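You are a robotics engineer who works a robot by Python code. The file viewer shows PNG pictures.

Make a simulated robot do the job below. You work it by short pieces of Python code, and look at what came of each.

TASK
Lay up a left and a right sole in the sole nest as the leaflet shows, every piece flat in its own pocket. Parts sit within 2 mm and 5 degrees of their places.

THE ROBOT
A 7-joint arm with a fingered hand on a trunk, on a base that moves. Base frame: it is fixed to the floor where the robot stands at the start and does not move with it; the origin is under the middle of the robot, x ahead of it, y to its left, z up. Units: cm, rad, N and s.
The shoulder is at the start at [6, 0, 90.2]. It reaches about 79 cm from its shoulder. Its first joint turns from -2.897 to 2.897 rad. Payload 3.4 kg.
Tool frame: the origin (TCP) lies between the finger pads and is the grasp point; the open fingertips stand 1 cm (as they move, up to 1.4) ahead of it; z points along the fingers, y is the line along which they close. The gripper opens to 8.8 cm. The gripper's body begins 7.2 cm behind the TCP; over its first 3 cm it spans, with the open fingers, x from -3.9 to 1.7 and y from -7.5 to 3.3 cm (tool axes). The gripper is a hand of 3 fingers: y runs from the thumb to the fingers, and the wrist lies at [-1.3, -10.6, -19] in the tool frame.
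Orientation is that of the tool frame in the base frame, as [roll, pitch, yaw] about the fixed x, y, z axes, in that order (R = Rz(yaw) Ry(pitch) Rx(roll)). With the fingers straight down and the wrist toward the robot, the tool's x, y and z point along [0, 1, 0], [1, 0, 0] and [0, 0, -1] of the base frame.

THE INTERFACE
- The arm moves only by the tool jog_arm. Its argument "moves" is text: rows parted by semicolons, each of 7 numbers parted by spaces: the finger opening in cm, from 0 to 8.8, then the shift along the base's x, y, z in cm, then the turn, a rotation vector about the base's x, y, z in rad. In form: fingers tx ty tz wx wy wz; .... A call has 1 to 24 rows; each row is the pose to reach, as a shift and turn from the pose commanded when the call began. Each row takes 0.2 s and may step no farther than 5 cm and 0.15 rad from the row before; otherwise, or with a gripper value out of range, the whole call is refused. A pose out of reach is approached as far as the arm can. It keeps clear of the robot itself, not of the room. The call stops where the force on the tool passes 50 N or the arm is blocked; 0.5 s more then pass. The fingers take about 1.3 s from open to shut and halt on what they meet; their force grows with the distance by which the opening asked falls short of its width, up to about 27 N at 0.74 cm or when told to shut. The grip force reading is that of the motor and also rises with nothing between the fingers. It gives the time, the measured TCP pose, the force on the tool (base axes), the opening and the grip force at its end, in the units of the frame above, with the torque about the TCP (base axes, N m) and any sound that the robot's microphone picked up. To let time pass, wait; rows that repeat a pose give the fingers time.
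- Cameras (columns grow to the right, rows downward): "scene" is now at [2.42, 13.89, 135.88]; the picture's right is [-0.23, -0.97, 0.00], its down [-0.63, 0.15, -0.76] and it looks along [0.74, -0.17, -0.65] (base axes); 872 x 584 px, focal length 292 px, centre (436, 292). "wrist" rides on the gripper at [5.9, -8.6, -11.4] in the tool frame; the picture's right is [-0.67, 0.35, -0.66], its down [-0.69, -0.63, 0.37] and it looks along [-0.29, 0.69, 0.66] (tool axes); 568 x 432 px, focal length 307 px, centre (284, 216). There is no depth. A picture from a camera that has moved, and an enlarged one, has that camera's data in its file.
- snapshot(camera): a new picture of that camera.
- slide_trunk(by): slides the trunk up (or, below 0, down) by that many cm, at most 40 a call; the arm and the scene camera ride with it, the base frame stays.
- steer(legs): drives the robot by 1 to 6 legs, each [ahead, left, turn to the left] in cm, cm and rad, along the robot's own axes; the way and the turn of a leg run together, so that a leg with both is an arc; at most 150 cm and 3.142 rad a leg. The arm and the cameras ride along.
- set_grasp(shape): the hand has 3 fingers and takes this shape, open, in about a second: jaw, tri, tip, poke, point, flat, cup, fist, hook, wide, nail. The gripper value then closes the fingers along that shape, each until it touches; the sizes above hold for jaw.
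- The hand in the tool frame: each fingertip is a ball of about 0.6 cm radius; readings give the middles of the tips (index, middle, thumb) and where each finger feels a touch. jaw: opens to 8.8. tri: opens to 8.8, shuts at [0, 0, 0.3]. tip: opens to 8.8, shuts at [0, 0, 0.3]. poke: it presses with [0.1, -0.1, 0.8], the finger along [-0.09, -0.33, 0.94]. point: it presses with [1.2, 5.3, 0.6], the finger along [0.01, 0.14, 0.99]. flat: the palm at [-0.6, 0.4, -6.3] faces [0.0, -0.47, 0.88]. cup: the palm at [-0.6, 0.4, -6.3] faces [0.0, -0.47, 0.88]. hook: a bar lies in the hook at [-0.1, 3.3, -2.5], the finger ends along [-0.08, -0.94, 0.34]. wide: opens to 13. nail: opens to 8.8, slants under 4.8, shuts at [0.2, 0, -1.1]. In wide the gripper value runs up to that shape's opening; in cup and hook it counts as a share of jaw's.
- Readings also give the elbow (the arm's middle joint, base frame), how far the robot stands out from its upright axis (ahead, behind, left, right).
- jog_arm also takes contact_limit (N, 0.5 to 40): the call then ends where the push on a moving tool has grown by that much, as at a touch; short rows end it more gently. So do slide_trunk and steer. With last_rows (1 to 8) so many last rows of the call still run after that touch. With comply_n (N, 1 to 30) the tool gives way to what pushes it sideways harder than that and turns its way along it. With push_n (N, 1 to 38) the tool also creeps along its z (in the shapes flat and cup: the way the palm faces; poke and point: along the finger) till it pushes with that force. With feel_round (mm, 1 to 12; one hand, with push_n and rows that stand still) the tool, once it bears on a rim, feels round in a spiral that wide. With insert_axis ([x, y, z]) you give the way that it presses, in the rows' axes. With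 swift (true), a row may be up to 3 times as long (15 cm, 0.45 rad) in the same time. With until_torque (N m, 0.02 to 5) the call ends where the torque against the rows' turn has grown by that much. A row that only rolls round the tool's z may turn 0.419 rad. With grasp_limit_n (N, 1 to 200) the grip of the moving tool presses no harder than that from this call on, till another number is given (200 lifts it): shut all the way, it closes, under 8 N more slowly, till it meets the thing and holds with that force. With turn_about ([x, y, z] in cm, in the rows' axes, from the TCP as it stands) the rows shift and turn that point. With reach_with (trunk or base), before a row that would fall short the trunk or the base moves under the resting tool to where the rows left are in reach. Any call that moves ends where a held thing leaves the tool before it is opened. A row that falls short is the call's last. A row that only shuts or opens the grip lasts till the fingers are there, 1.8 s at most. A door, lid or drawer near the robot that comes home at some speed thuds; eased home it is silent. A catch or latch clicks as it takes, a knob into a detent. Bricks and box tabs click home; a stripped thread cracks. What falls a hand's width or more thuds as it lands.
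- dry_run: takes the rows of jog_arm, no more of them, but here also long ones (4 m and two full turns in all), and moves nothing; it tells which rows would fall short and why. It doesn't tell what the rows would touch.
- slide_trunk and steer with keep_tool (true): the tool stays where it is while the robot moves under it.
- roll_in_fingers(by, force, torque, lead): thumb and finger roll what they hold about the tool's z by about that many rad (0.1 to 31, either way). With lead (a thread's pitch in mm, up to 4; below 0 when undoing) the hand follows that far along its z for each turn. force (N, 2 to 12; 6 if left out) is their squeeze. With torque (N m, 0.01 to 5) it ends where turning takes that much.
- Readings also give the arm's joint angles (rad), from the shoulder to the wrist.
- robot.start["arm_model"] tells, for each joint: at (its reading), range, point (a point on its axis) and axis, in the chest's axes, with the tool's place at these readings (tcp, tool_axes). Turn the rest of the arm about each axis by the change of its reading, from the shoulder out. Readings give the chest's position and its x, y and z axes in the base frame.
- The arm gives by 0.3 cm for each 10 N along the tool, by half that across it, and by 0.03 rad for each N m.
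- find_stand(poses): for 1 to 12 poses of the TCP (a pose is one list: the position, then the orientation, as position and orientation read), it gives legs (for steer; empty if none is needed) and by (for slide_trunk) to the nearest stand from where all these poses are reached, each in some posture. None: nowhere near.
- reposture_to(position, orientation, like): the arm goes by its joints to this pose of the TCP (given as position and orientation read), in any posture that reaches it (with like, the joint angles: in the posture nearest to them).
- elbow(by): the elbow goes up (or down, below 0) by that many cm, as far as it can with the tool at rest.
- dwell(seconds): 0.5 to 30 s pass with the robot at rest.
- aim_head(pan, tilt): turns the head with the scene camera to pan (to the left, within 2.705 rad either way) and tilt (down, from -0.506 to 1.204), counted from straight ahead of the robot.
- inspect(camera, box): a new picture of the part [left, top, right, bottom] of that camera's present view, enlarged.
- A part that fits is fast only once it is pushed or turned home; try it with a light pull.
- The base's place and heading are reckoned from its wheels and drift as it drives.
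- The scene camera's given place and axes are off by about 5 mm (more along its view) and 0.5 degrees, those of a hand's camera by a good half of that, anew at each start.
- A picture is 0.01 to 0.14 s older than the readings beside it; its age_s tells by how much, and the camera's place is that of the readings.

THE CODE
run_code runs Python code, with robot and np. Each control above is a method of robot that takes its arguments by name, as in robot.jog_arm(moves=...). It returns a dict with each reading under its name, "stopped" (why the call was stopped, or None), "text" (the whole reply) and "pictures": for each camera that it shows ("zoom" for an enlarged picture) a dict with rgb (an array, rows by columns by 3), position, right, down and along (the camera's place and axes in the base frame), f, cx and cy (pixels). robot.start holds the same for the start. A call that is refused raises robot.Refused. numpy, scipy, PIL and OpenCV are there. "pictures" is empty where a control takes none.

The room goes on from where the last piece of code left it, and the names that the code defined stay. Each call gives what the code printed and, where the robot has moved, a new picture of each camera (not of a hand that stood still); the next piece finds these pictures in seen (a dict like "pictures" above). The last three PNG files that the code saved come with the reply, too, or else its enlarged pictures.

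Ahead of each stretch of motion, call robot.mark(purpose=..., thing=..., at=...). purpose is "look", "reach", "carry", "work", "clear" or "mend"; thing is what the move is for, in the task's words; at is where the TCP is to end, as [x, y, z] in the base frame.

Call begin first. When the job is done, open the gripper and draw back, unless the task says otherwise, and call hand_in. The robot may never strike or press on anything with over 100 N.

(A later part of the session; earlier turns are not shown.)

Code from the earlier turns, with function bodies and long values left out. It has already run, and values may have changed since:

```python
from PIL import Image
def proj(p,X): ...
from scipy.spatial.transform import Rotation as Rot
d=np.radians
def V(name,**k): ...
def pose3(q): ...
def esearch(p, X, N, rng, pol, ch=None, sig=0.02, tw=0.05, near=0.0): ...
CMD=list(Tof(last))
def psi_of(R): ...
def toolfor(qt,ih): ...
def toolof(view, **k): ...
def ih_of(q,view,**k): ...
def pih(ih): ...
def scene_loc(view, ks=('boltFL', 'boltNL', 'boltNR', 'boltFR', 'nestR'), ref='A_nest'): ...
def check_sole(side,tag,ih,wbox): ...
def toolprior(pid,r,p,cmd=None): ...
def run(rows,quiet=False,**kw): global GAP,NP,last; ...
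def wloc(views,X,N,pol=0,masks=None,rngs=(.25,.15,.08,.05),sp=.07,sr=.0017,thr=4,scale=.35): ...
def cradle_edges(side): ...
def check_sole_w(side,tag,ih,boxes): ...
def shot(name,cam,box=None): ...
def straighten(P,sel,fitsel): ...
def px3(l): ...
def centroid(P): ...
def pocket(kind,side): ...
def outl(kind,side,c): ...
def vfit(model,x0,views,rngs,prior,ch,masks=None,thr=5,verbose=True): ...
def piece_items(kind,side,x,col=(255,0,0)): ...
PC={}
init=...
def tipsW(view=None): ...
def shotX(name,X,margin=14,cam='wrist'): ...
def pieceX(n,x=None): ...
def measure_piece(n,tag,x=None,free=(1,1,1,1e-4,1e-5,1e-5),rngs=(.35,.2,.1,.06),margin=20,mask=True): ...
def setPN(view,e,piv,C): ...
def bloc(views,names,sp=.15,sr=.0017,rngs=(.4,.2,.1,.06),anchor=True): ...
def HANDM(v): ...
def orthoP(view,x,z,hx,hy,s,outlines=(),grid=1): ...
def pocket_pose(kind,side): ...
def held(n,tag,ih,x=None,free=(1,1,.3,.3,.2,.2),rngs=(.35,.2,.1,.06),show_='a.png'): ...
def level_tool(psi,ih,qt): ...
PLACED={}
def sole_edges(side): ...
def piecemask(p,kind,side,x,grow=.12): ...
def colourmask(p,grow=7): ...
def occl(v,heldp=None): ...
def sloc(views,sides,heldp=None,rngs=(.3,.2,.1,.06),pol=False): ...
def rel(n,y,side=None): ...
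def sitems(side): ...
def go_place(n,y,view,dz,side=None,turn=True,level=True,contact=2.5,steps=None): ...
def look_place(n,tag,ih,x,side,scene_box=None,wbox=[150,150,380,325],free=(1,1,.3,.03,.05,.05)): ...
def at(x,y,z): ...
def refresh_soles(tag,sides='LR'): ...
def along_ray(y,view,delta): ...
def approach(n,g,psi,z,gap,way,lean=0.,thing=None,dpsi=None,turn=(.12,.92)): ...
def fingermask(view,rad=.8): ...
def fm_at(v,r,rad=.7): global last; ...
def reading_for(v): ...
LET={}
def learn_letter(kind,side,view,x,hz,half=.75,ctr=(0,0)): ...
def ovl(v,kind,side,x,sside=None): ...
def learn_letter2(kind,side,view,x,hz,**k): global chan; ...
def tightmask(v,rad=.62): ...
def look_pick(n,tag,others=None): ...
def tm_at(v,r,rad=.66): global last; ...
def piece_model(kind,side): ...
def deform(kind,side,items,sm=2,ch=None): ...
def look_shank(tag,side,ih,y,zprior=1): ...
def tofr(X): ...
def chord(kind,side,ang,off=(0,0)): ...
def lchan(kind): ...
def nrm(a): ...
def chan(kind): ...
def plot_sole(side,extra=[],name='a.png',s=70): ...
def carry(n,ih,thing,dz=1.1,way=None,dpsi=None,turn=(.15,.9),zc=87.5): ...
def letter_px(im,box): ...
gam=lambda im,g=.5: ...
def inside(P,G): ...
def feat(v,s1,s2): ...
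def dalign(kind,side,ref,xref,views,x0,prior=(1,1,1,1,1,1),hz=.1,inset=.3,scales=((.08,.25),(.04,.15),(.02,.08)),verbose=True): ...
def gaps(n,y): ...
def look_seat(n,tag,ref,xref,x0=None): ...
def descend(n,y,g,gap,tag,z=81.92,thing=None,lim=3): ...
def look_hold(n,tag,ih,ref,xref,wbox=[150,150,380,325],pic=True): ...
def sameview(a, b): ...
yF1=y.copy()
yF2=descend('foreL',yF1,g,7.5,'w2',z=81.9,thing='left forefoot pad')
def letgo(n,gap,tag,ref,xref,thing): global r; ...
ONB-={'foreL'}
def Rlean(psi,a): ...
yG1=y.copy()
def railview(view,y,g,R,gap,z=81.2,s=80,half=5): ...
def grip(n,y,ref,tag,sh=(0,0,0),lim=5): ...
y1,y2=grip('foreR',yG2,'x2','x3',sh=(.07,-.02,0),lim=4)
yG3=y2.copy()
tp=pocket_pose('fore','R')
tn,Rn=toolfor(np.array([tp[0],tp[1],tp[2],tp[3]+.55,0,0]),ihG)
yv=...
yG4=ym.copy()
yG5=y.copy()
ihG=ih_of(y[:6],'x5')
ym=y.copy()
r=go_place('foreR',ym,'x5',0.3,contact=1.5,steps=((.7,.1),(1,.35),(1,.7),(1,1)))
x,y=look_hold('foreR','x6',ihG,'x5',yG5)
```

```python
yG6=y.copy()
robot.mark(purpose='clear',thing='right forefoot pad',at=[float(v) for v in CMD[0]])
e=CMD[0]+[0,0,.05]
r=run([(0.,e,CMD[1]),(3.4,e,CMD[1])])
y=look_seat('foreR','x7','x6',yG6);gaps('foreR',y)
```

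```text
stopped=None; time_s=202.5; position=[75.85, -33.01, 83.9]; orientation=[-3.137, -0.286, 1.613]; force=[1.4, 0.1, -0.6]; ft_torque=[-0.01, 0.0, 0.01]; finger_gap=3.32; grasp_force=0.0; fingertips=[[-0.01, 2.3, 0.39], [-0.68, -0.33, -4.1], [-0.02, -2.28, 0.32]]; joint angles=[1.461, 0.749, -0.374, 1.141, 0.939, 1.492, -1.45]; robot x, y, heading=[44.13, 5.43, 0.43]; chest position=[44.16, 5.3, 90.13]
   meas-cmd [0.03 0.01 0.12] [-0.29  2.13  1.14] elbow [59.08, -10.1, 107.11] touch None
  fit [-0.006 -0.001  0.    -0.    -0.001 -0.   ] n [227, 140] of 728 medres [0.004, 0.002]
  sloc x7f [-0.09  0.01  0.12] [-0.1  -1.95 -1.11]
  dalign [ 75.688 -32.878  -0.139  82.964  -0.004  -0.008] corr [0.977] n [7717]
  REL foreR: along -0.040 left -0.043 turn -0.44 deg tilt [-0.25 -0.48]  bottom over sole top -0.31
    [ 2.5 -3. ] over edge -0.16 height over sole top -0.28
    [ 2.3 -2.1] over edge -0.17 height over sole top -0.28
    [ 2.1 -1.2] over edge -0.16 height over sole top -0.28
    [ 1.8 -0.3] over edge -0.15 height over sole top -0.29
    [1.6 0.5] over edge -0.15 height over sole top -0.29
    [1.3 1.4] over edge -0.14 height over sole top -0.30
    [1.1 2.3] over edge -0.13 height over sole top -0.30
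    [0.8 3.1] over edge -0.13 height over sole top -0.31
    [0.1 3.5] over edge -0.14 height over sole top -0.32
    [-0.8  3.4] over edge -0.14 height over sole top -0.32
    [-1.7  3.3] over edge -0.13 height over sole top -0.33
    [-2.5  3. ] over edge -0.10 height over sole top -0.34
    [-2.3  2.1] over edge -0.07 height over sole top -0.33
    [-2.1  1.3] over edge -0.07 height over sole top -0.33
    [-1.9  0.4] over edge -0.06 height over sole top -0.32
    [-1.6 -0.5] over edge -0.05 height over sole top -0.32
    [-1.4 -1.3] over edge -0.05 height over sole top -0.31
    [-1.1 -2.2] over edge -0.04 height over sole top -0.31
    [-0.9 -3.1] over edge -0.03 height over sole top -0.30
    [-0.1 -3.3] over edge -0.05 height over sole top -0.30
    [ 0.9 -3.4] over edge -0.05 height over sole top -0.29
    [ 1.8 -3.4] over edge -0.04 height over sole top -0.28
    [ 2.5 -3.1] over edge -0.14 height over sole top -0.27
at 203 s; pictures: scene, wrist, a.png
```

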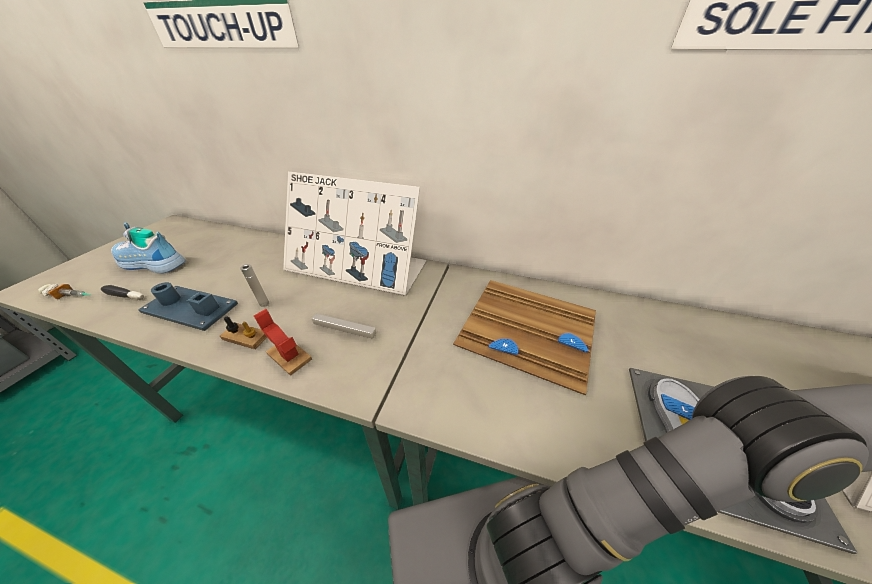

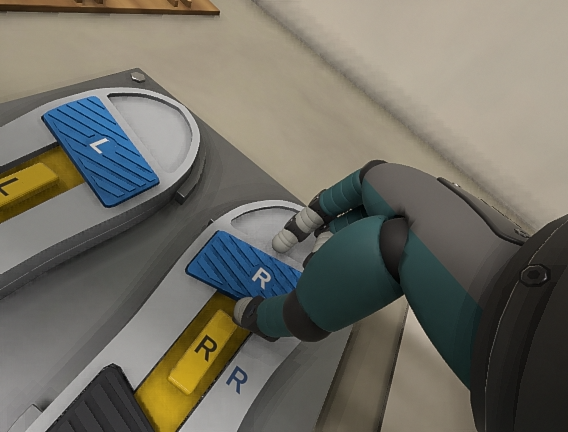

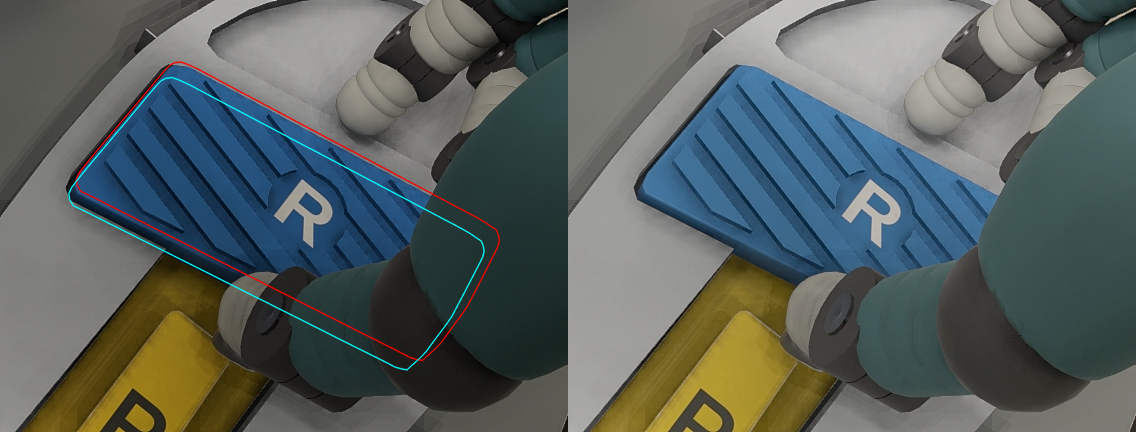

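```python
tp=pocket_pose('fore','R');PLACED['fore','R']=np.array([y[0],y[1],y[2],tp[3]+.25,0,0,.1,.55]);ONB-={'foreR'}
for a in (-14,-17,-20,-23):
    for o in (-.15,0,.15): print(a,o,chord('toe','L',d(a),off=(0,o)))
```

```text
-14 -0.15 (array([ 0.22, -0.21]), np.float64(3.716590902644112), np.float64(-15.6), np.float64(-2.5))
-14 0 (array([ 0.28, -0.07]), np.float64(3.7414846130128687), np.float64(-13.7), np.float64(-2.5))
-14 0.15 (array([0.33, 0.07]), np.float64(3.7690032852064337), np.float64(-12.2), np.float64(-2.5))
-17 -0.15 (array([ 0.21, -0.21]), np.float64(3.6951224440062482), np.float64(-12.6), np.float64(0.5))
-17 0 (array([ 0.26, -0.08]), np.float64(3.718857433624714), np.float64(-10.7), np.float64(0.5))
-17 0.15 (array([0.31, 0.05]), np.float64(3.743311659867914), np.float64(-9.2), np.float64(0.5))
-20 -0.15 (array([ 0.2 , -0.22]), np.float64(3.6835818896553625), np.float64(-12.0), np.float64(3.5))
-20 0 (array([ 0.25, -0.09]), np.float64(3.7070290962964214), np.float64(-9.6), np.float64(3.5))
-20 0.15 (array([0.3 , 0.04]), np.float64(3.730407971529289), np.float64(-7.7), np.float64(3.5))
-23 -0.15 (array([ 0.18, -0.23]), np.float64(3.6755031533133082), np.float64(-11.5), np.float64(6.5))
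-23 0 (array([ 0.24, -0.1 ]), np.float64(3.7054430087450854), np.float64(-9.0), np.float64(6.5))
-23 0.15 (array([0.29, 0.03]), np.float64(3.7284394183554177), np.float64(-6.6), np.float64(6.5))
at 203 s; pictures: none, as the robot has not moved
```

```python
PC['toeL'][6:8]=[.1,.55];gT=(0.26,-0.06)
psi=PC['toeL'][2]+d(-19);print(np.degrees(psi))
r=approach('toeL',gT,psi,84.0,4.55,[[80,-25,88.2],[88.5,-9.5,87.6]],thing='left toe pad',turn=(.2,.9))
if r and not r['stopped']: y=look_pick('toeL','y1')
```

```text
-19.557907013366087
rows 14
DRY every row is in reach
fingertips at the last pose, as now bent (base frame): [[93.9, -4.9, 83.7], [91.2, -4.7, 88.2], [89.5, -3.4, 83.8]]
stopped=None; time_s=205.8; position=[91.74, -4.16, 84.02]; orientation=[3.14, -0.002, 1.23]; force=[0.0, 0.4, -0.4]; ft_torque=[0.01, -0.03, -0.01]; finger_gap=4.49; grasp_force=0.1; fingertips=[[0.03, 2.79, 0.27], [-0.65, -0.33, -3.86], [-0.02, -2.91, 0.35]]; joint angles=[0.649, 0.047, -0.082, 2.058, -0.052, 0.391, 0.084]; robot x, y, heading=[44.13, 5.43, 0.43]; chest position=[44.14, 5.39, 90.16]
   meas-cmd [0.02 0.01 0.02] [ 1.35 -2.17  0.55] elbow [54.02, 6.71, 116.17] touch None
  vfit [91.342 -4.019 -0.031 81.66   0.     0.     0.1    0.55 ] n [80] of 119 medres [0.011]
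  piece minus known [-0.11  0.09] -1.24 tool [91.73 -4.18 84.03] cmd [91.72 -4.17 84.  ]
at 206 s; pictures: scene, wrist, a.png
```

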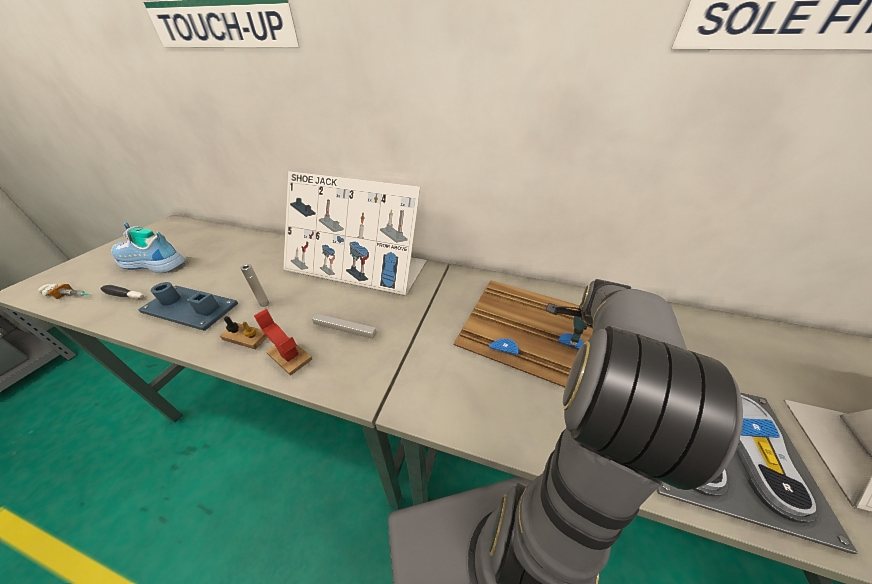

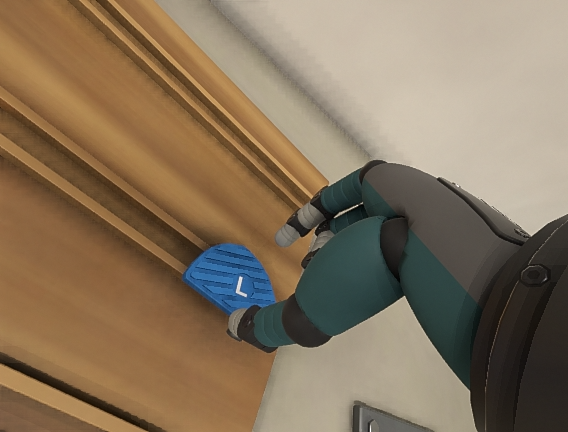

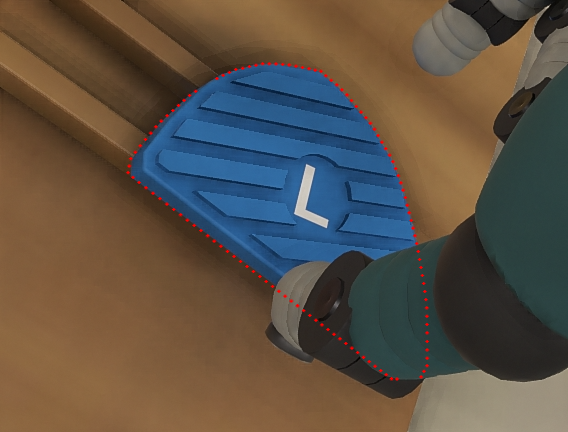

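```python
yq=vfit(piece_model('toe','L'),y,[V('y1')],(.2,.1,.06),[1,1,1,1e-6,1e-6,1e-6,1,.03],chan('toe'),masks=[tightmask('y1',.72)])
yT1=y.copy()
yT2=descend('toeL',yT1,gT,4.55,'y2',z=81.93,thing='left toe pad')
yq=vfit(piece_model('toe','L'),yT2,[V('y2')],(.2,.1,.06),[1,1,1,1e-6,1e-6,1e-6,1,.03],chan('toe'),masks=[tightmask('y2',.72)])
```

```text
vfit [91.297 -3.991 -0.017 81.66   0.     0.     0.064  0.289] n [79] of 119 medres [0.003]
  target [91.65 -4.11 81.93] from [91.73 -4.18 84.03]
stopped=None; time_s=207.3; position=[91.63, -4.26, 82.01]; orientation=[3.141, -0.004, 1.23]; force=[-0.1, -0.2, 0.2]; ft_torque=[-0.03, -0.03, 0.01]; finger_gap=4.49; grasp_force=0.1; fingertips=[[0.03, 2.79, 0.27], [-0.65, -0.33, -3.86], [-0.02, -2.91, 0.35]]; joint angles=[0.648, 0.08, -0.086, 2.093, -0.052, 0.325, 0.087]; robot x, y, heading=[44.13, 5.43, 0.43]; chest position=[44.14, 5.38, 90.16]
   meas-cmd [-0.02 -0.15  0.08] [ 3.57 -1.9   0.55] elbow [54.73, 6.59, 115.99] touch None
  vfit [91.297 -4.02  -0.039 81.66   0.     0.     0.1    0.55 ] n [75] of 119 medres [0.01]
  in hand [-0.01 -0.37  0.33] [179.82  -0.13  72.65]
  chord centre in tool [ 0.01 -0.1   0.33] tips mid [ 0.   -0.06  0.  ]
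  vfit [91.251 -3.991 -0.021 81.66   0.     0.     0.062  0.302] n [76] of 119 medres [0.004]
at 207 s; pictures: scene, wrist, a.png
```

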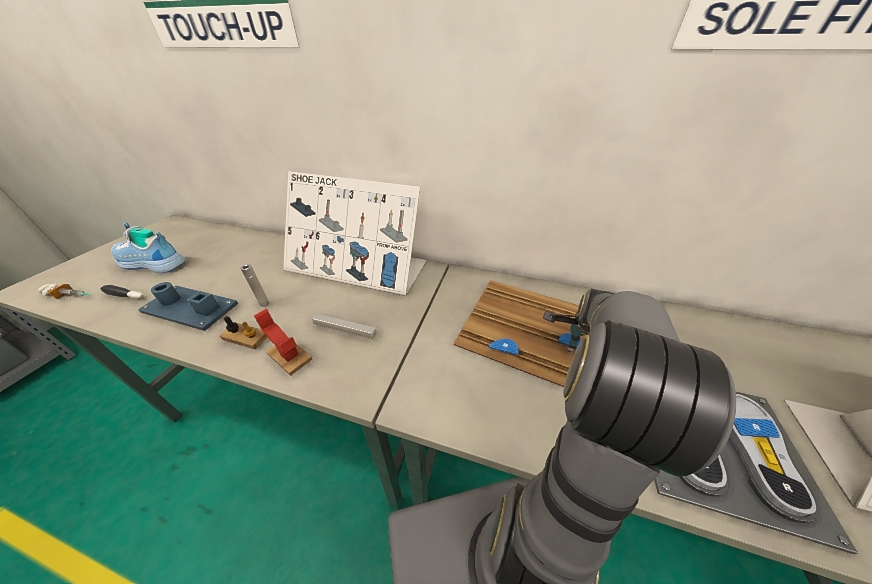

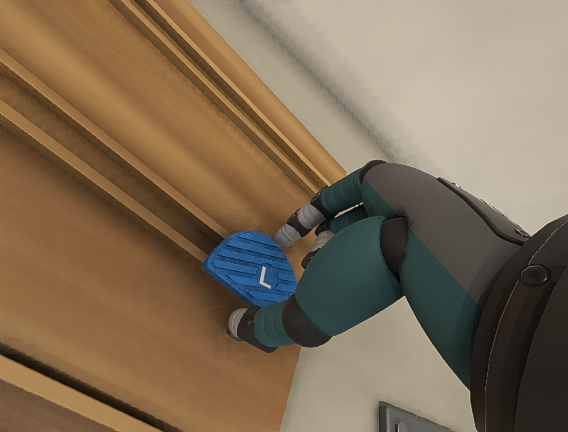

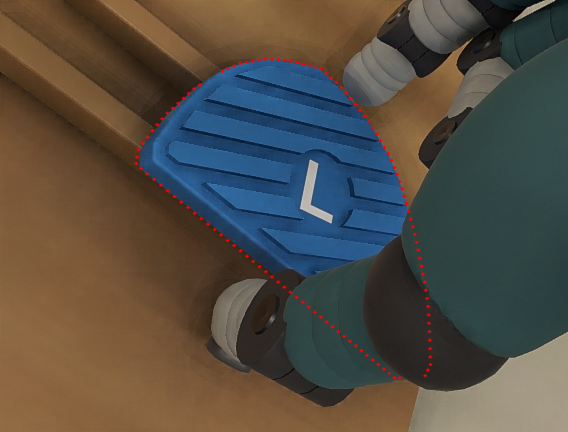

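```python
for v,y0 in (('y1',yT1),('y2',yT2)):
    for h in (.4,.5,.55):
        y0=y0.copy();y0[7]=h;q=vfit(piece_model('toe','L'),y0,[V(v)],(.2,.1,.06),[1,1,1,1e-6,1e-6,1e-6,1,1e-6],chan('toe'),masks=[tightmask(v,.72)])
# the same for the forefoot pads, whose drop into the pocket was seen
for n,v,y0 in (('foreL','w1',yF1),('foreL','w2',yF2),('foreR','x1',yG1)):
    k,s=init[n][:2];L0=LET.pop((k,s));vfit(piece_model(k,s),y0,[V(v)],(.2,.1,.06),[1,1,1,1e-6,1e-6,1e-6,1,.03],chan(k),masks=[tightmask(v,.72)]);LET[k,s]=L0
p=V('y2');X,N,pol=piece_model('toe','L')(q,p)(q);o,s_=esearch(p,X,N,.15,pol,chan('toe'),near=.3);uv=np.clip(proj(p,X).astype(int),0,[567,431]);m=tightmask('y2',.72)[uv[:,1],uv[:,0]]&(s_>5)
P0=outl('toe','L',0)[0]
print(' '.join('(%.1f,%.1f):%+.2f'%(P0[i,0],P0[i,1],o[i]) for i in range(0,len(P0),2) if m[i]))
Image.fromarray(gam(ovl('y2','toe','L',q),.7)).resize((1136,864),Image.LANCZOS).save('a.png')
```

```text
vfit [91.327 -3.995 -0.016 81.66   0.     0.     0.088  0.4  ] n [81] of 119 medres [0.003]
  vfit [91.353 -4.    -0.015 81.66   0.     0.     0.11   0.5  ] n [81] of 119 medres [0.004]
  vfit [91.366 -4.002 -0.014 81.66   0.     0.     0.12   0.55 ] n [81] of 119 medres [0.005]
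  vfit [91.284 -3.994 -0.018 81.66   0.     0.     0.088  0.4  ] n [76] of 119 medres [0.004]
  vfit [91.317 -3.998 -0.015 81.66   0.     0.     0.114  0.5  ] n [76] of 119 medres [0.004]
  vfit [91.331 -4.    -0.015 81.66   0.     0.     0.127  0.55 ] n [76] of 119 medres [0.004]
  vfit [85.017  4.963  1.239 81.66  -0.    -0.     0.074  0.387] n [114] of 133 medres [0.002]
  vfit [84.897  5.029  1.239 81.66  -0.    -0.     0.075  0.328] n [79] of 133 medres [0.003]
  vfit [106.725  14.495  -1.859  81.66    0.      0.      0.089   0.541] n [80] of 133 medres [0.003]
(2.5,0.5):-0.02 (2.5,0.7):-0.01 (2.4,1.0):-0.02 (2.3,1.3):-0.01 (2.2,1.6):-0.00 (2.0,1.9):+0.01 (1.8,2.1):+0.00 (1.6,2.3):+0.02 (1.4,2.5):+0.03 (1.1,2.7):+0.01 (0.9,2.9):+0.01 (0.6,3.0):+0.01 (0.3,3.1):+0.00 (0.0,3.2):-0.01 (-0.3,3.3):-0.00 (-0.6,3.4):-0.03 (-0.8,3.2):-0.01 (-0.9,2.9):+0.00 (-1.0,2.6):+0.00 (-1.0,2.3):-0.00 (-1.1,2.0):-0.00 (-1.2,1.8):+0.00 (-1.3,1.5):+0.00 (-1.4,1.2):+0.00 (-1.5,0.9):+0.00 (-1.6,0.6):-0.00 (-1.6,0.3):-0.01 (-2.5,-2.9):+0.14 (0.5,-2.3):+0.01 (0.8,-2.1):+0.01 (1.0,-1.9):+0.01 (1.3,-1.8):+0.01 (1.5,-1.5):-0.00 (1.7,-1.3):-0.00 (1.9,-1.1):+0.00 (2.0,-0.8):-0.00 (2.2,-0.5):-0.02 (2.3,-0.3):-0.02 (2.4,0.0):+0.00 (2.5,0.3):-0.00
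at 207 s; pictures: a.png
```

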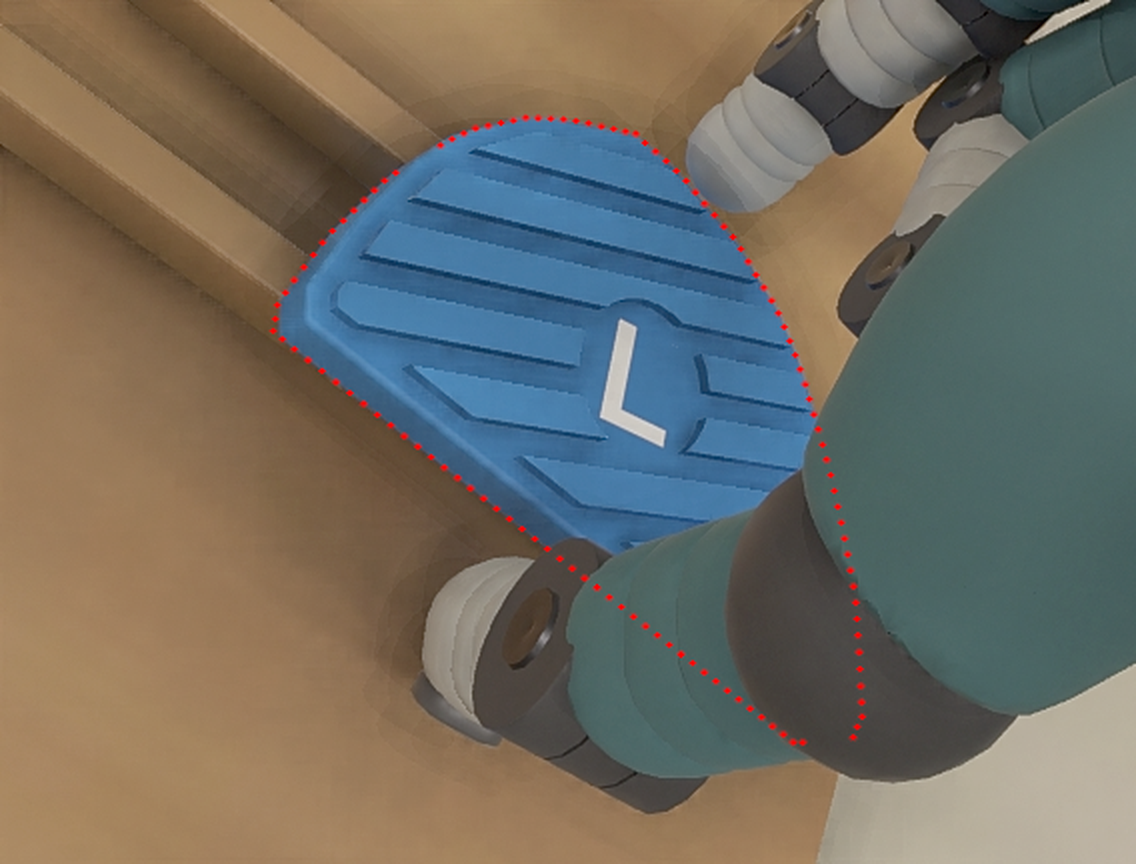

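```python
y0=yT2.copy();y0[6:8]=[.112,.5];yT2=vfit(piece_model('toe','L'),y0,[V('y2')],(.2,.1,.06),[1,1,1,1e-6,1e-6,1e-6,1e-6,1e-6],chan('toe'),masks=[tightmask('y2',.72)]);pih(ih_of(yT2[:6],'y2'))
y1,y2=grip('toeL',yT2,'y2','y3',sh=(0,0,-.04),lim=5)
```

```text
vfit [91.315 -3.999 -0.017 81.66   0.     0.     0.112  0.5  ] n [75] of 119 medres [0.004]
  in hand [ 0.02 -0.36  0.33] [179.82  -0.14  71.4 ]
stopped=None; time_s=208.8; position=[91.68, -4.24, 81.99]; orientation=[3.14, -0.004, 1.23]; force=[-0.2, -0.4, -0.4]; ft_torque=[0.01, 0.0, 0.01]; finger_gap=3.19; grasp_force=5.0; fingertips=[[0.03, 2.22, 0.37], [-0.65, -0.33, -4.36], [-0.04, -2.47, 0.34]]; joint angles=[0.648, 0.082, -0.086, 2.091, -0.052, 0.323, 0.089]; robot x, y, heading=[44.13, 5.43, 0.43]; chest position=[44.14, 5.39, 90.16]
   meas-cmd [ 0.03 -0.13  0.1 ] [ 3.24 -2.84  0.55] elbow [54.73, 6.59, 115.99] touch [[0.11, 1.84, 0.39], None, [0.05, -1.9, 0.33]]
  vfit [91.281 -3.956 -0.01  81.66  -0.003  0.001  0.112  0.5  ] n [66] of 119 medres [0.004]
  in hand [ 0.03 -0.42  0.3 ] [179.66  -0.26  71.  ]
  dalign [91.278 -3.967 -0.008 81.661  0.005 -0.007] corr [0.945] n [8162]
  in hand [ 0.02 -0.42  0.29] [-179.89    0.23   70.91]
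at 209 s; pictures: scene, wrist, a.png
```

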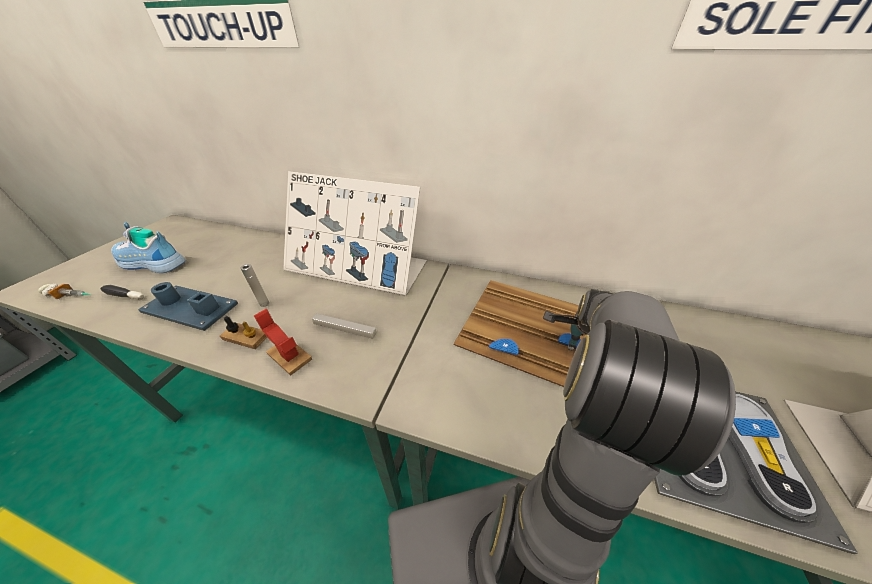

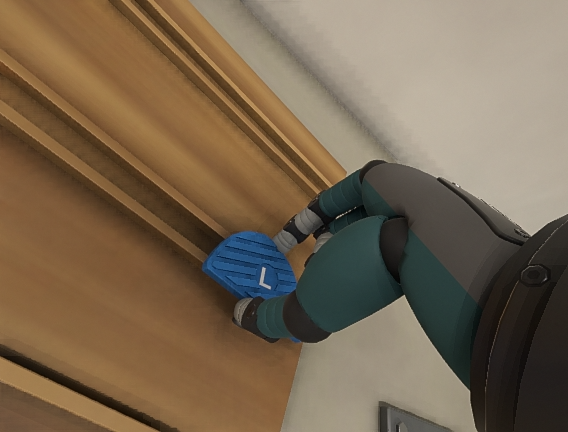

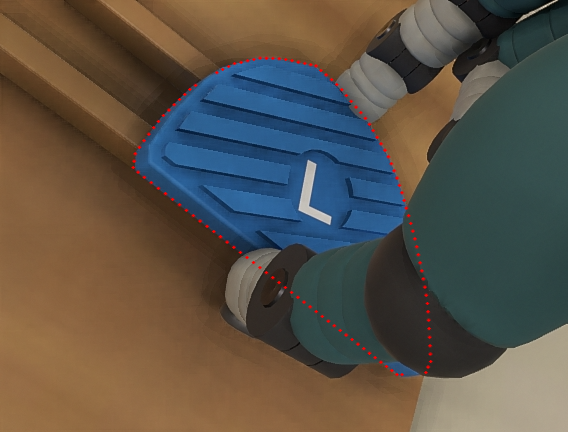

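```python
yT3=(y1+y2)/2;ihT=ih_of(yT3[:6],'y3')
learn_letter2('toe','L','y3',yT3,0.1,half=.85)
r=carry('toeL',ihT,'left toe pad',dz=1.2,turn=(.12,.9),zc=87)
if r and not r['stopped']:
    x,y=look_hold('toeL','y4',ihT,'y3',yT3)
    yv=vfit(piece_model('toe','L'),x,[V('y4')],(.3,.2,.1,.06),[1,1,.3,.03,.1,.1,1e-6,1e-6],chan('toe'),masks=[tightmask('y4',.72)]);rel('toeL',yv);pih(ih_of(yv[:6],'y4'))
```

```text
letter toe L 39 [-0.52 -0.34] [0.46 0.37]
rows 12
DRY every row is in reach
fingertips at the last pose, as now bent (base frame): [[83.1, -23.3, 84.4], [80.5, -22.9, 89.2], [78.9, -21.4, 84.5]]
stopped=None; time_s=211.7; position=[81.28, -22.45, 84.86]; orientation=[3.14, -0.007, 1.163]; force=[0.2, -0.6, -0.1]; ft_torque=[-0.01, 0.0, -0.02]; finger_gap=3.15; grasp_force=4.9; fingertips=[[0.03, 2.22, 0.37], [-0.67, -0.34, -4.69], [-0.04, -2.47, 0.34]]; joint angles=[0.955, 0.099, -0.403, 1.976, 0.646, 0.586, -0.962]; robot x, y, heading=[44.13, 5.43, 0.43]; chest position=[44.13, 5.36, 90.16]
   meas-cmd [ 0.16 -0.02  0.1 ] [ 3.83 -3.85 -4.19] elbow [53.83, 3.75, 115.54] touch [[0.17, 1.79, 0.39], None, [0.09, -1.97, 0.25]]
  fit [-0.003  0.005  0.008  0.    -0.     0.   ] n [130, 83] of 728 medres [0.003, 0.003]
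  sloc y4f [-0.   -0.    0.16] [ 0.07 -0.38 -0.04]
  REL toeL: along 0.063 left -0.010 turn -0.26 deg tilt [ 0.23 -0.16]  bottom over sole top 1.45
  dalign [ 80.77  -22.219  -0.073  84.702   0.007   0.01 ] corr [0.978] n [8266]
  REL toeL: along 0.022 left 0.022 turn -0.12 deg tilt [0.38 0.58]  bottom over sole top 1.48
  in hand [ 0.04 -0.47  0.26] [179.98  -0.77  70.82]
  vfit [ 80.781 -22.239  -0.08   84.678   0.001   0.013   0.112   0.5  ] n [107] of 158 medres [0.006]
  REL toeL: along 0.035 left 0.003 turn -0.49 deg tilt [0.04 0.75]  bottom over sole top 1.46
  in hand [ 0.03 -0.45  0.29] [179.63  -0.9   71.19]
at 212 s; pictures: scene, wrist, a.png
```

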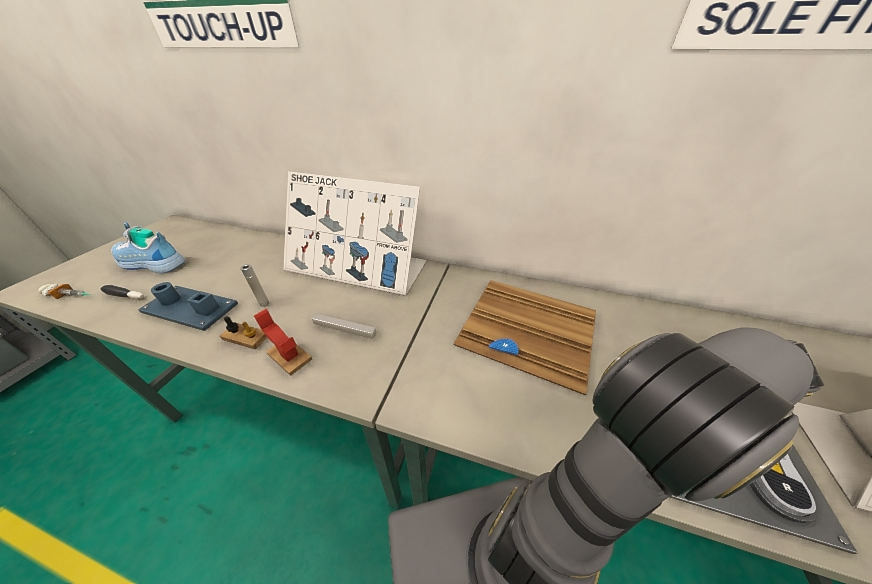

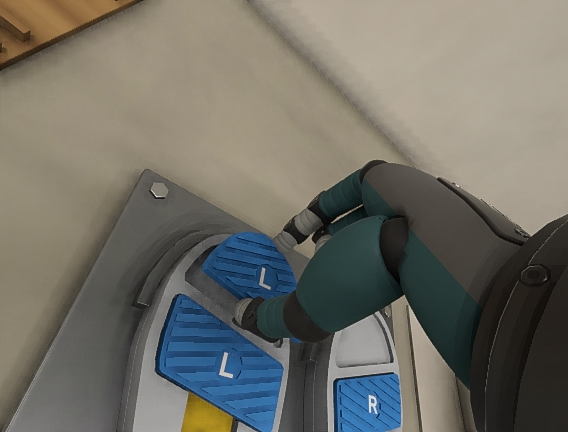

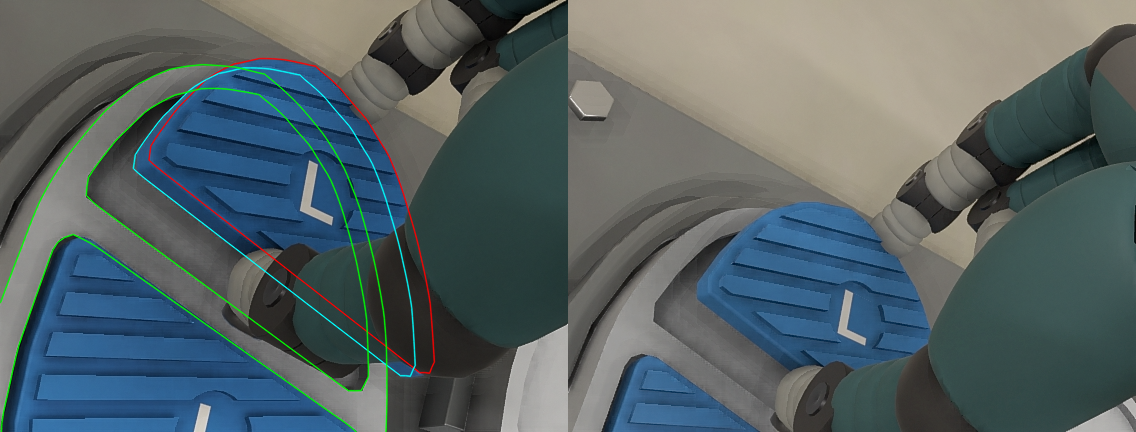

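```python
WB=[115,205,395,418]
x,y=look_hold('toeL','y4b',ihT,'y3',yT3,wbox=WB,pic=False)
ym=y.copy();ym[2]-=d(.12);ihT=ih_of(ym[:6],'y4b');yT4=ym.copy()
r=go_place('toeL',ym,'y4b',1.15,contact=1.5,steps=((.6,.3),(1,.58),(1,.75),(1,.88),(1,1)))
x,y=look_hold('toeL','y5',ihT,'y4b',yT4,wbox=WB)
```

```text
fit [-0.002  0.003  0.005  0.    -0.     0.   ] n [130, 133] of 728 medres [0.004, 0.002]
  sloc y4bf [-0.   -0.    0.16] [ 0.05 -0.33 -0.11]
  REL toeL: along 0.064 left -0.010 turn -0.27 deg tilt [ 0.22 -0.16]  bottom over sole top 1.45
  dalign [ 80.772 -22.221  -0.074  84.698   0.006   0.01 ] corr [0.978] n [8270]
  REL toeL: along 0.024 left 0.020 turn -0.14 deg tilt [0.34 0.57]  bottom over sole top 1.48
  in hand [ 0.04 -0.47  0.27] [179.95  -0.74  70.83]
  shift [-0.03 -0.01  0.01] turn [-0.34 -0.57  0.26]
STOPPED stopped in row 5: the force on the tool changed by as much as was asked; the commanded pose now lies on the row's line, as far along as the tool got
stopped=stopped in row 5: the force on the tool changed by as much as was asked; the commanded pose now lies on the row's line, as far along as the tool got; time_s=213.1; position=[81.15, -22.43, 84.09]; orientation=[3.129, -0.003, 1.166]; force=[-0.1, 0.0, 1.6]; ft_torque=[0.02, 0.05, 0.02]; finger_gap=3.11; grasp_force=5.3; fingertips=[[0.03, 2.22, 0.37], [-0.67, -0.34, -4.69], [-0.04, -2.47, 0.34]]; joint angles=[0.963, 0.105, -0.4, 2.0, 0.693, 0.56, -1.016]; robot x, y, heading=[44.13, 5.43, 0.43]; chest position=[44.12, 5.37, 90.15]
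touch [[0.07, 1.81, 0.39], None, [0.07, -2.12, 0.44]]
  fit [-0.009  0.005  0.015  0.    -0.002  0.   ] n [135, 133] of 728 medres [0.004, 0.002]
  sloc y5f [-0.14 -0.04  0.09] [ 0.34 -3.02 -0.54]
  REL toeL: along -0.111 left -0.040 turn -0.21 deg tilt [-0.06 -0.14]  bottom over sole top 0.75
  dalign [ 80.658 -22.297  -0.073  83.953  -0.002  -0.002] corr [0.973] n [8249]
  REL toeL: along -0.085 left -0.064 turn -0.12 deg tilt [-0.14 -0.13]  bottom over sole top 0.73
  in hand [ 0.03 -0.44  0.28] [179.88  -0.74  70.86]
at 213 s; pictures: scene, wrist, a.png
```

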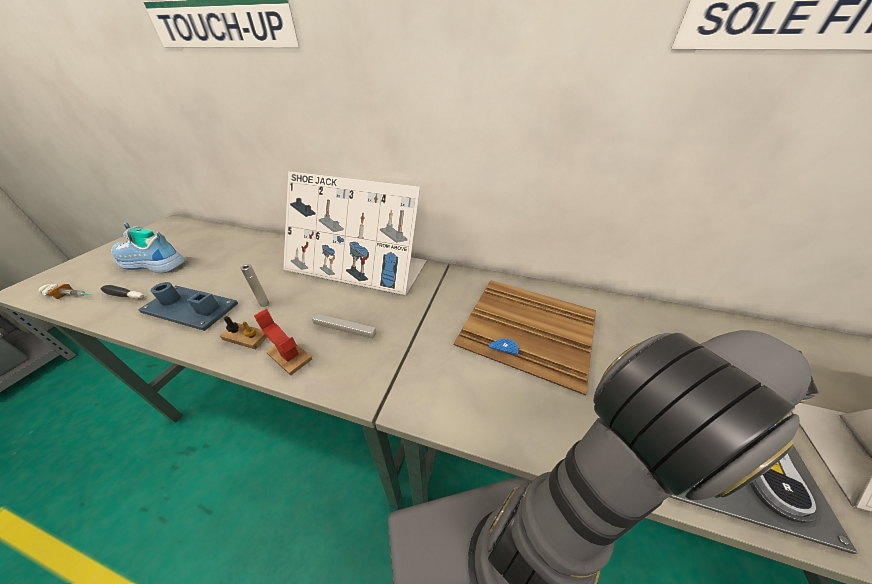

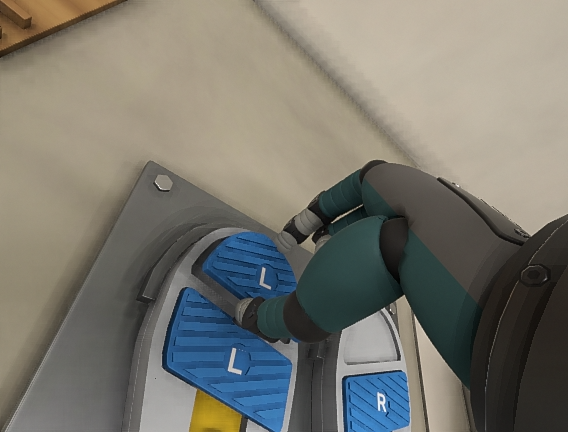

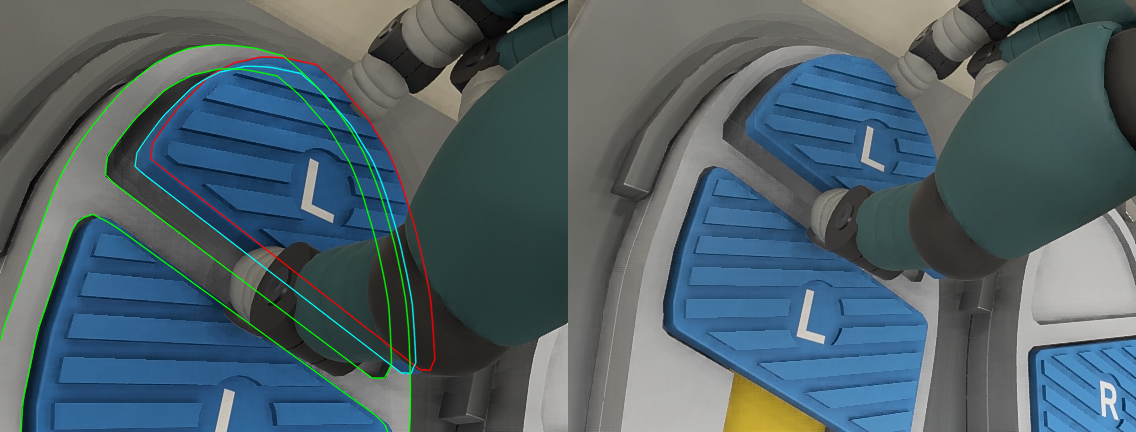

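```python
def tilt_target(n,ang,tilt,hfront,back=.02,h=.5):
    k,s=init[n][:2];tp=pocket_pose(k,s);c,w,_,_=chord(k,s,ang);u=np.array([np.cos(ang),np.sin(ang),0]);F=np.r_[c,-h]+u*w/2
    Rs=Rot.from_rotvec([0,0,tp[2]]).as_matrix();ts=np.array([tp[0],tp[1],tp[3]+h+hfront])-Rs@u*back
    Rp=Rs@Rot.from_rotvec(np.cross([0,0,1.],u)*tilt).as_matrix();return ts+Rs@F-Rp@F,Rp,F,u
def rel_tilt(n,y,T):
    tt,Rp,F,u=T;t,R=pose3(y[:6]);Rs=Rot.from_rotvec([0,0,y[2]]).as_matrix();e=Rs.T@((t+R@F)-(tt+Rp@F));rv=Rs.T@Rot.from_matrix(R@Rp.T).as_rotvec();ec=Rs.T@(t-tt)
    print('  off target: tip',e.round(3),'centre',ec.round(3),'turn',np.degrees(rv).round(2));return ec,rv
def go_T(n,y,view,T,fr=(.5,1),contact=2.,up=0.):
    ih=ih_of(y[:6],view);Rn=T[1]@ih[1].T;tn=T[0]-Rn@ih[0];t,R=toolof(view);sh=tn-t;rv=Rot.from_matrix(Rn@R.T).as_rotvec();print('  shift',sh,'turn',np.degrees(rv))
    rows=[(0.,CMD[0]+sh*f+[0,0,up*(1-f)],Rot.from_rotvec(rv*f).as_matrix()@CMD[1]) for f in fr];return run(rows,contact_limit=contact)
TT=tilt_target('toeL',d(-19),d(5),.43);yT5=y.copy();rel_tilt('toeL',y,TT)
print('rear height',(TT[0]+TT[1]@(TT[2]-TT[3]*3.72))[2]-82.72)
r=go_T('toeL',y,'y5',TT,fr=(.1,.55,1),up=.15)
ihT=ih_of(yT5[:6],'y5')
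x,y=look_hold('toeL','y6',ihT,'y5',yT5,wbox=WB);rel_tilt('toeL',y,TT)
```

```text
off target: tip [-0.07 -0.08  0.31] centre [-0.11 -0.05  0.12] turn [-1.75 -4.87 -0.12]
rear height 0.7542193215000879
  shift [ 0.14  0.04 -0.16] turn [2.1  4.73 0.12]
stopped=None; time_s=214.3; position=[81.13, -22.45, 83.92]; orientation=[-3.062, -0.005, 1.168]; force=[0.0, -0.2, 0.2]; ft_torque=[0.0, 0.0, 0.03]; finger_gap=3.1; grasp_force=5.1; fingertips=[[0.03, 2.22, 0.37], [-0.67, -0.34, -4.69], [-0.04, -2.47, 0.34]]; joint angles=[0.934, 0.152, -0.415, 1.922, 0.557, 0.642, -0.871]; robot x, y, heading=[44.13, 5.43, 0.43]; chest position=[44.13, 5.36, 90.16]
   meas-cmd [-0.11 -0.04 -0.01] [ 2.69 -0.91 -5.7 ] elbow [55.21, 3.46, 115.35] touch [[0.09, 1.81, 0.45], None, [0.01, -1.94, 0.31]]
  fit [-0.008  0.004  0.016 -0.    -0.003  0.   ] n [128, 132] of 728 medres [0.003, 0.002]
  sloc y6f [-0.11  0.02  0.18] [ 0.01 -3.52 -0.  ]
  REL toeL: along -0.029 left 0.038 turn 0.16 deg tilt [2.01 4.56]  bottom over sole top 0.64
  dalign [ 80.709 -22.178  -0.066  83.882   0.037   0.084] corr [0.979] n [8278]
  REL toeL: along -0.042 left 0.059 turn 0.29 deg tilt [2.14 4.84]  bottom over sole top 0.66
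  in hand [ 0.04 -0.46  0.26] [179.99  -1.02  70.73]
  off target: tip [-0.07  0.08  0.04] centre [-0.07  0.07  0.05] turn [0.19 0.24 0.29]
at 214 s; pictures: scene, wrist, a.png
```

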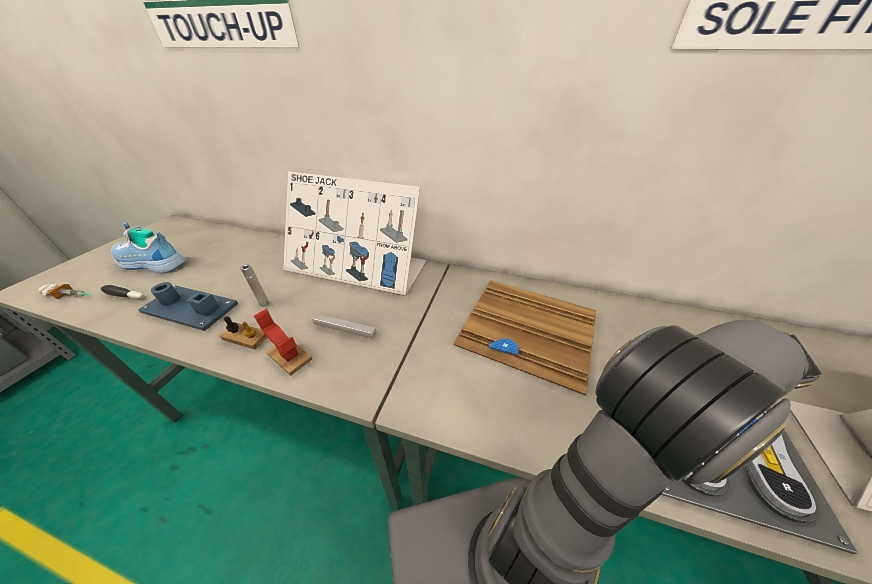

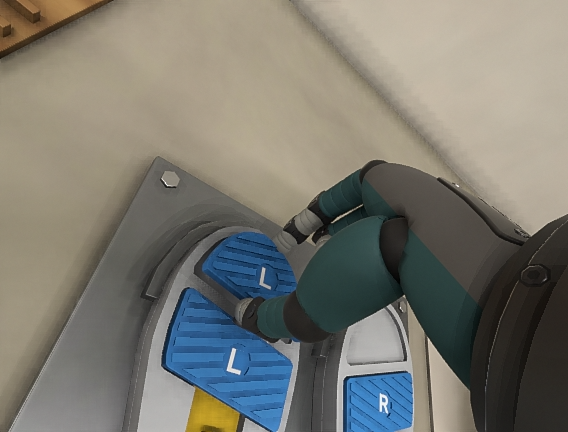

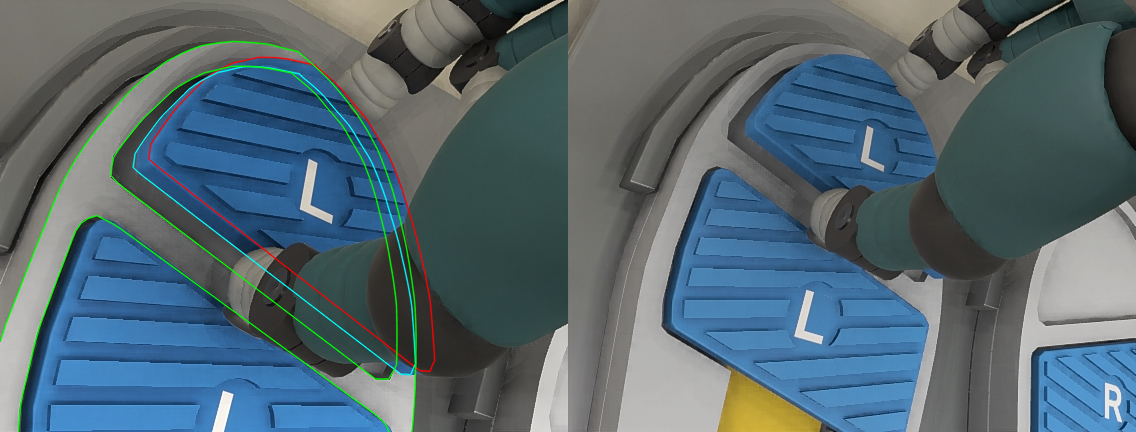

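```python
def fix_depth(y,view,z):
    t,R=toolof(view);C=np.array(V(view)['position']);P=np.array([y[0],y[1],y[3]]);dr=(P-C);k=(z-(R.T@(P-t))[2])/(R.T@dr)[2];P=P+dr*k;y=y.copy();y[0],y[1],y[3]=P;return y
y=fix_depth(y,'y6',.29);pih(ih_of(y[:6],'y6'));TT=tilt_target('toeL',d(-19),d(5),.41,back=.01);rel_tilt('toeL',y,TT);yT6=y.copy();ihT=ih_of(y[:6],'y6')
r=go_T('toeL',y,'y6',TT,fr=(1,))
x,y=look_hold('toeL','y7',ihT,'y6',yT6,wbox=WB);rel_tilt('toeL',y,TT)
```

```text
  in hand [ 0.03 -0.43  0.29] [179.99  -1.02  70.73]
  off target: tip [-0.07  0.06  0.03] centre [-0.07  0.05  0.04] turn [0.19 0.24 0.29]
  shift [ 0.06 -0.06 -0.03] turn [-0.2  -0.23 -0.29]
stopped=None; time_s=214.6; position=[81.12, -22.46, 83.92]; orientation=[-3.062, -0.005, 1.168]; force=[0.0, 0.4, -0.1]; ft_torque=[0.0, 0.0, -0.02]; finger_gap=3.1; grasp_force=5.2; fingertips=[[0.03, 2.22, 0.37], [-0.67, -0.34, -4.69], [-0.04, -2.47, 0.34]]; joint angles=[0.934, 0.152, -0.415, 1.922, 0.555, 0.644, -0.869]; robot x, y, heading=[44.13, 5.43, 0.43]; chest position=[44.13, 5.36, 90.16]
   meas-cmd [-0.18  0.    0.02] [ 6.23  3.09 -0.66] elbow [55.21, 3.46, 115.35] touch [[0.08, 1.8, 0.38], None, [0.02, -1.92, 0.24]]
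  fit [-0.003  0.002  0.006  0.    -0.    -0.   ] n [130, 134] of 728 medres [0.004, 0.003]
  sloc y7f [-0.15  0.04  0.19] [ 0.13 -0.97 -0.37]
  REL toeL: along -0.034 left 0.027 turn 0.27 deg tilt [2.15 5.  ]  bottom over sole top 0.62
  dalign [ 80.72  -22.219  -0.067  83.831   0.036   0.085] corr [0.996] n [8303]
  REL toeL: along -0.029 left 0.018 turn 0.23 deg tilt [2.07 4.86]  bottom over sole top 0.61
  in hand [ 0.02 -0.43  0.3 ] [179.92  -0.88  70.77]
  off target: tip [-0.07  0.04  0.01] centre [-0.07  0.03  0.02] turn [0.11 0.26 0.23]
at 215 s; pictures: scene, wrist, a.png
```

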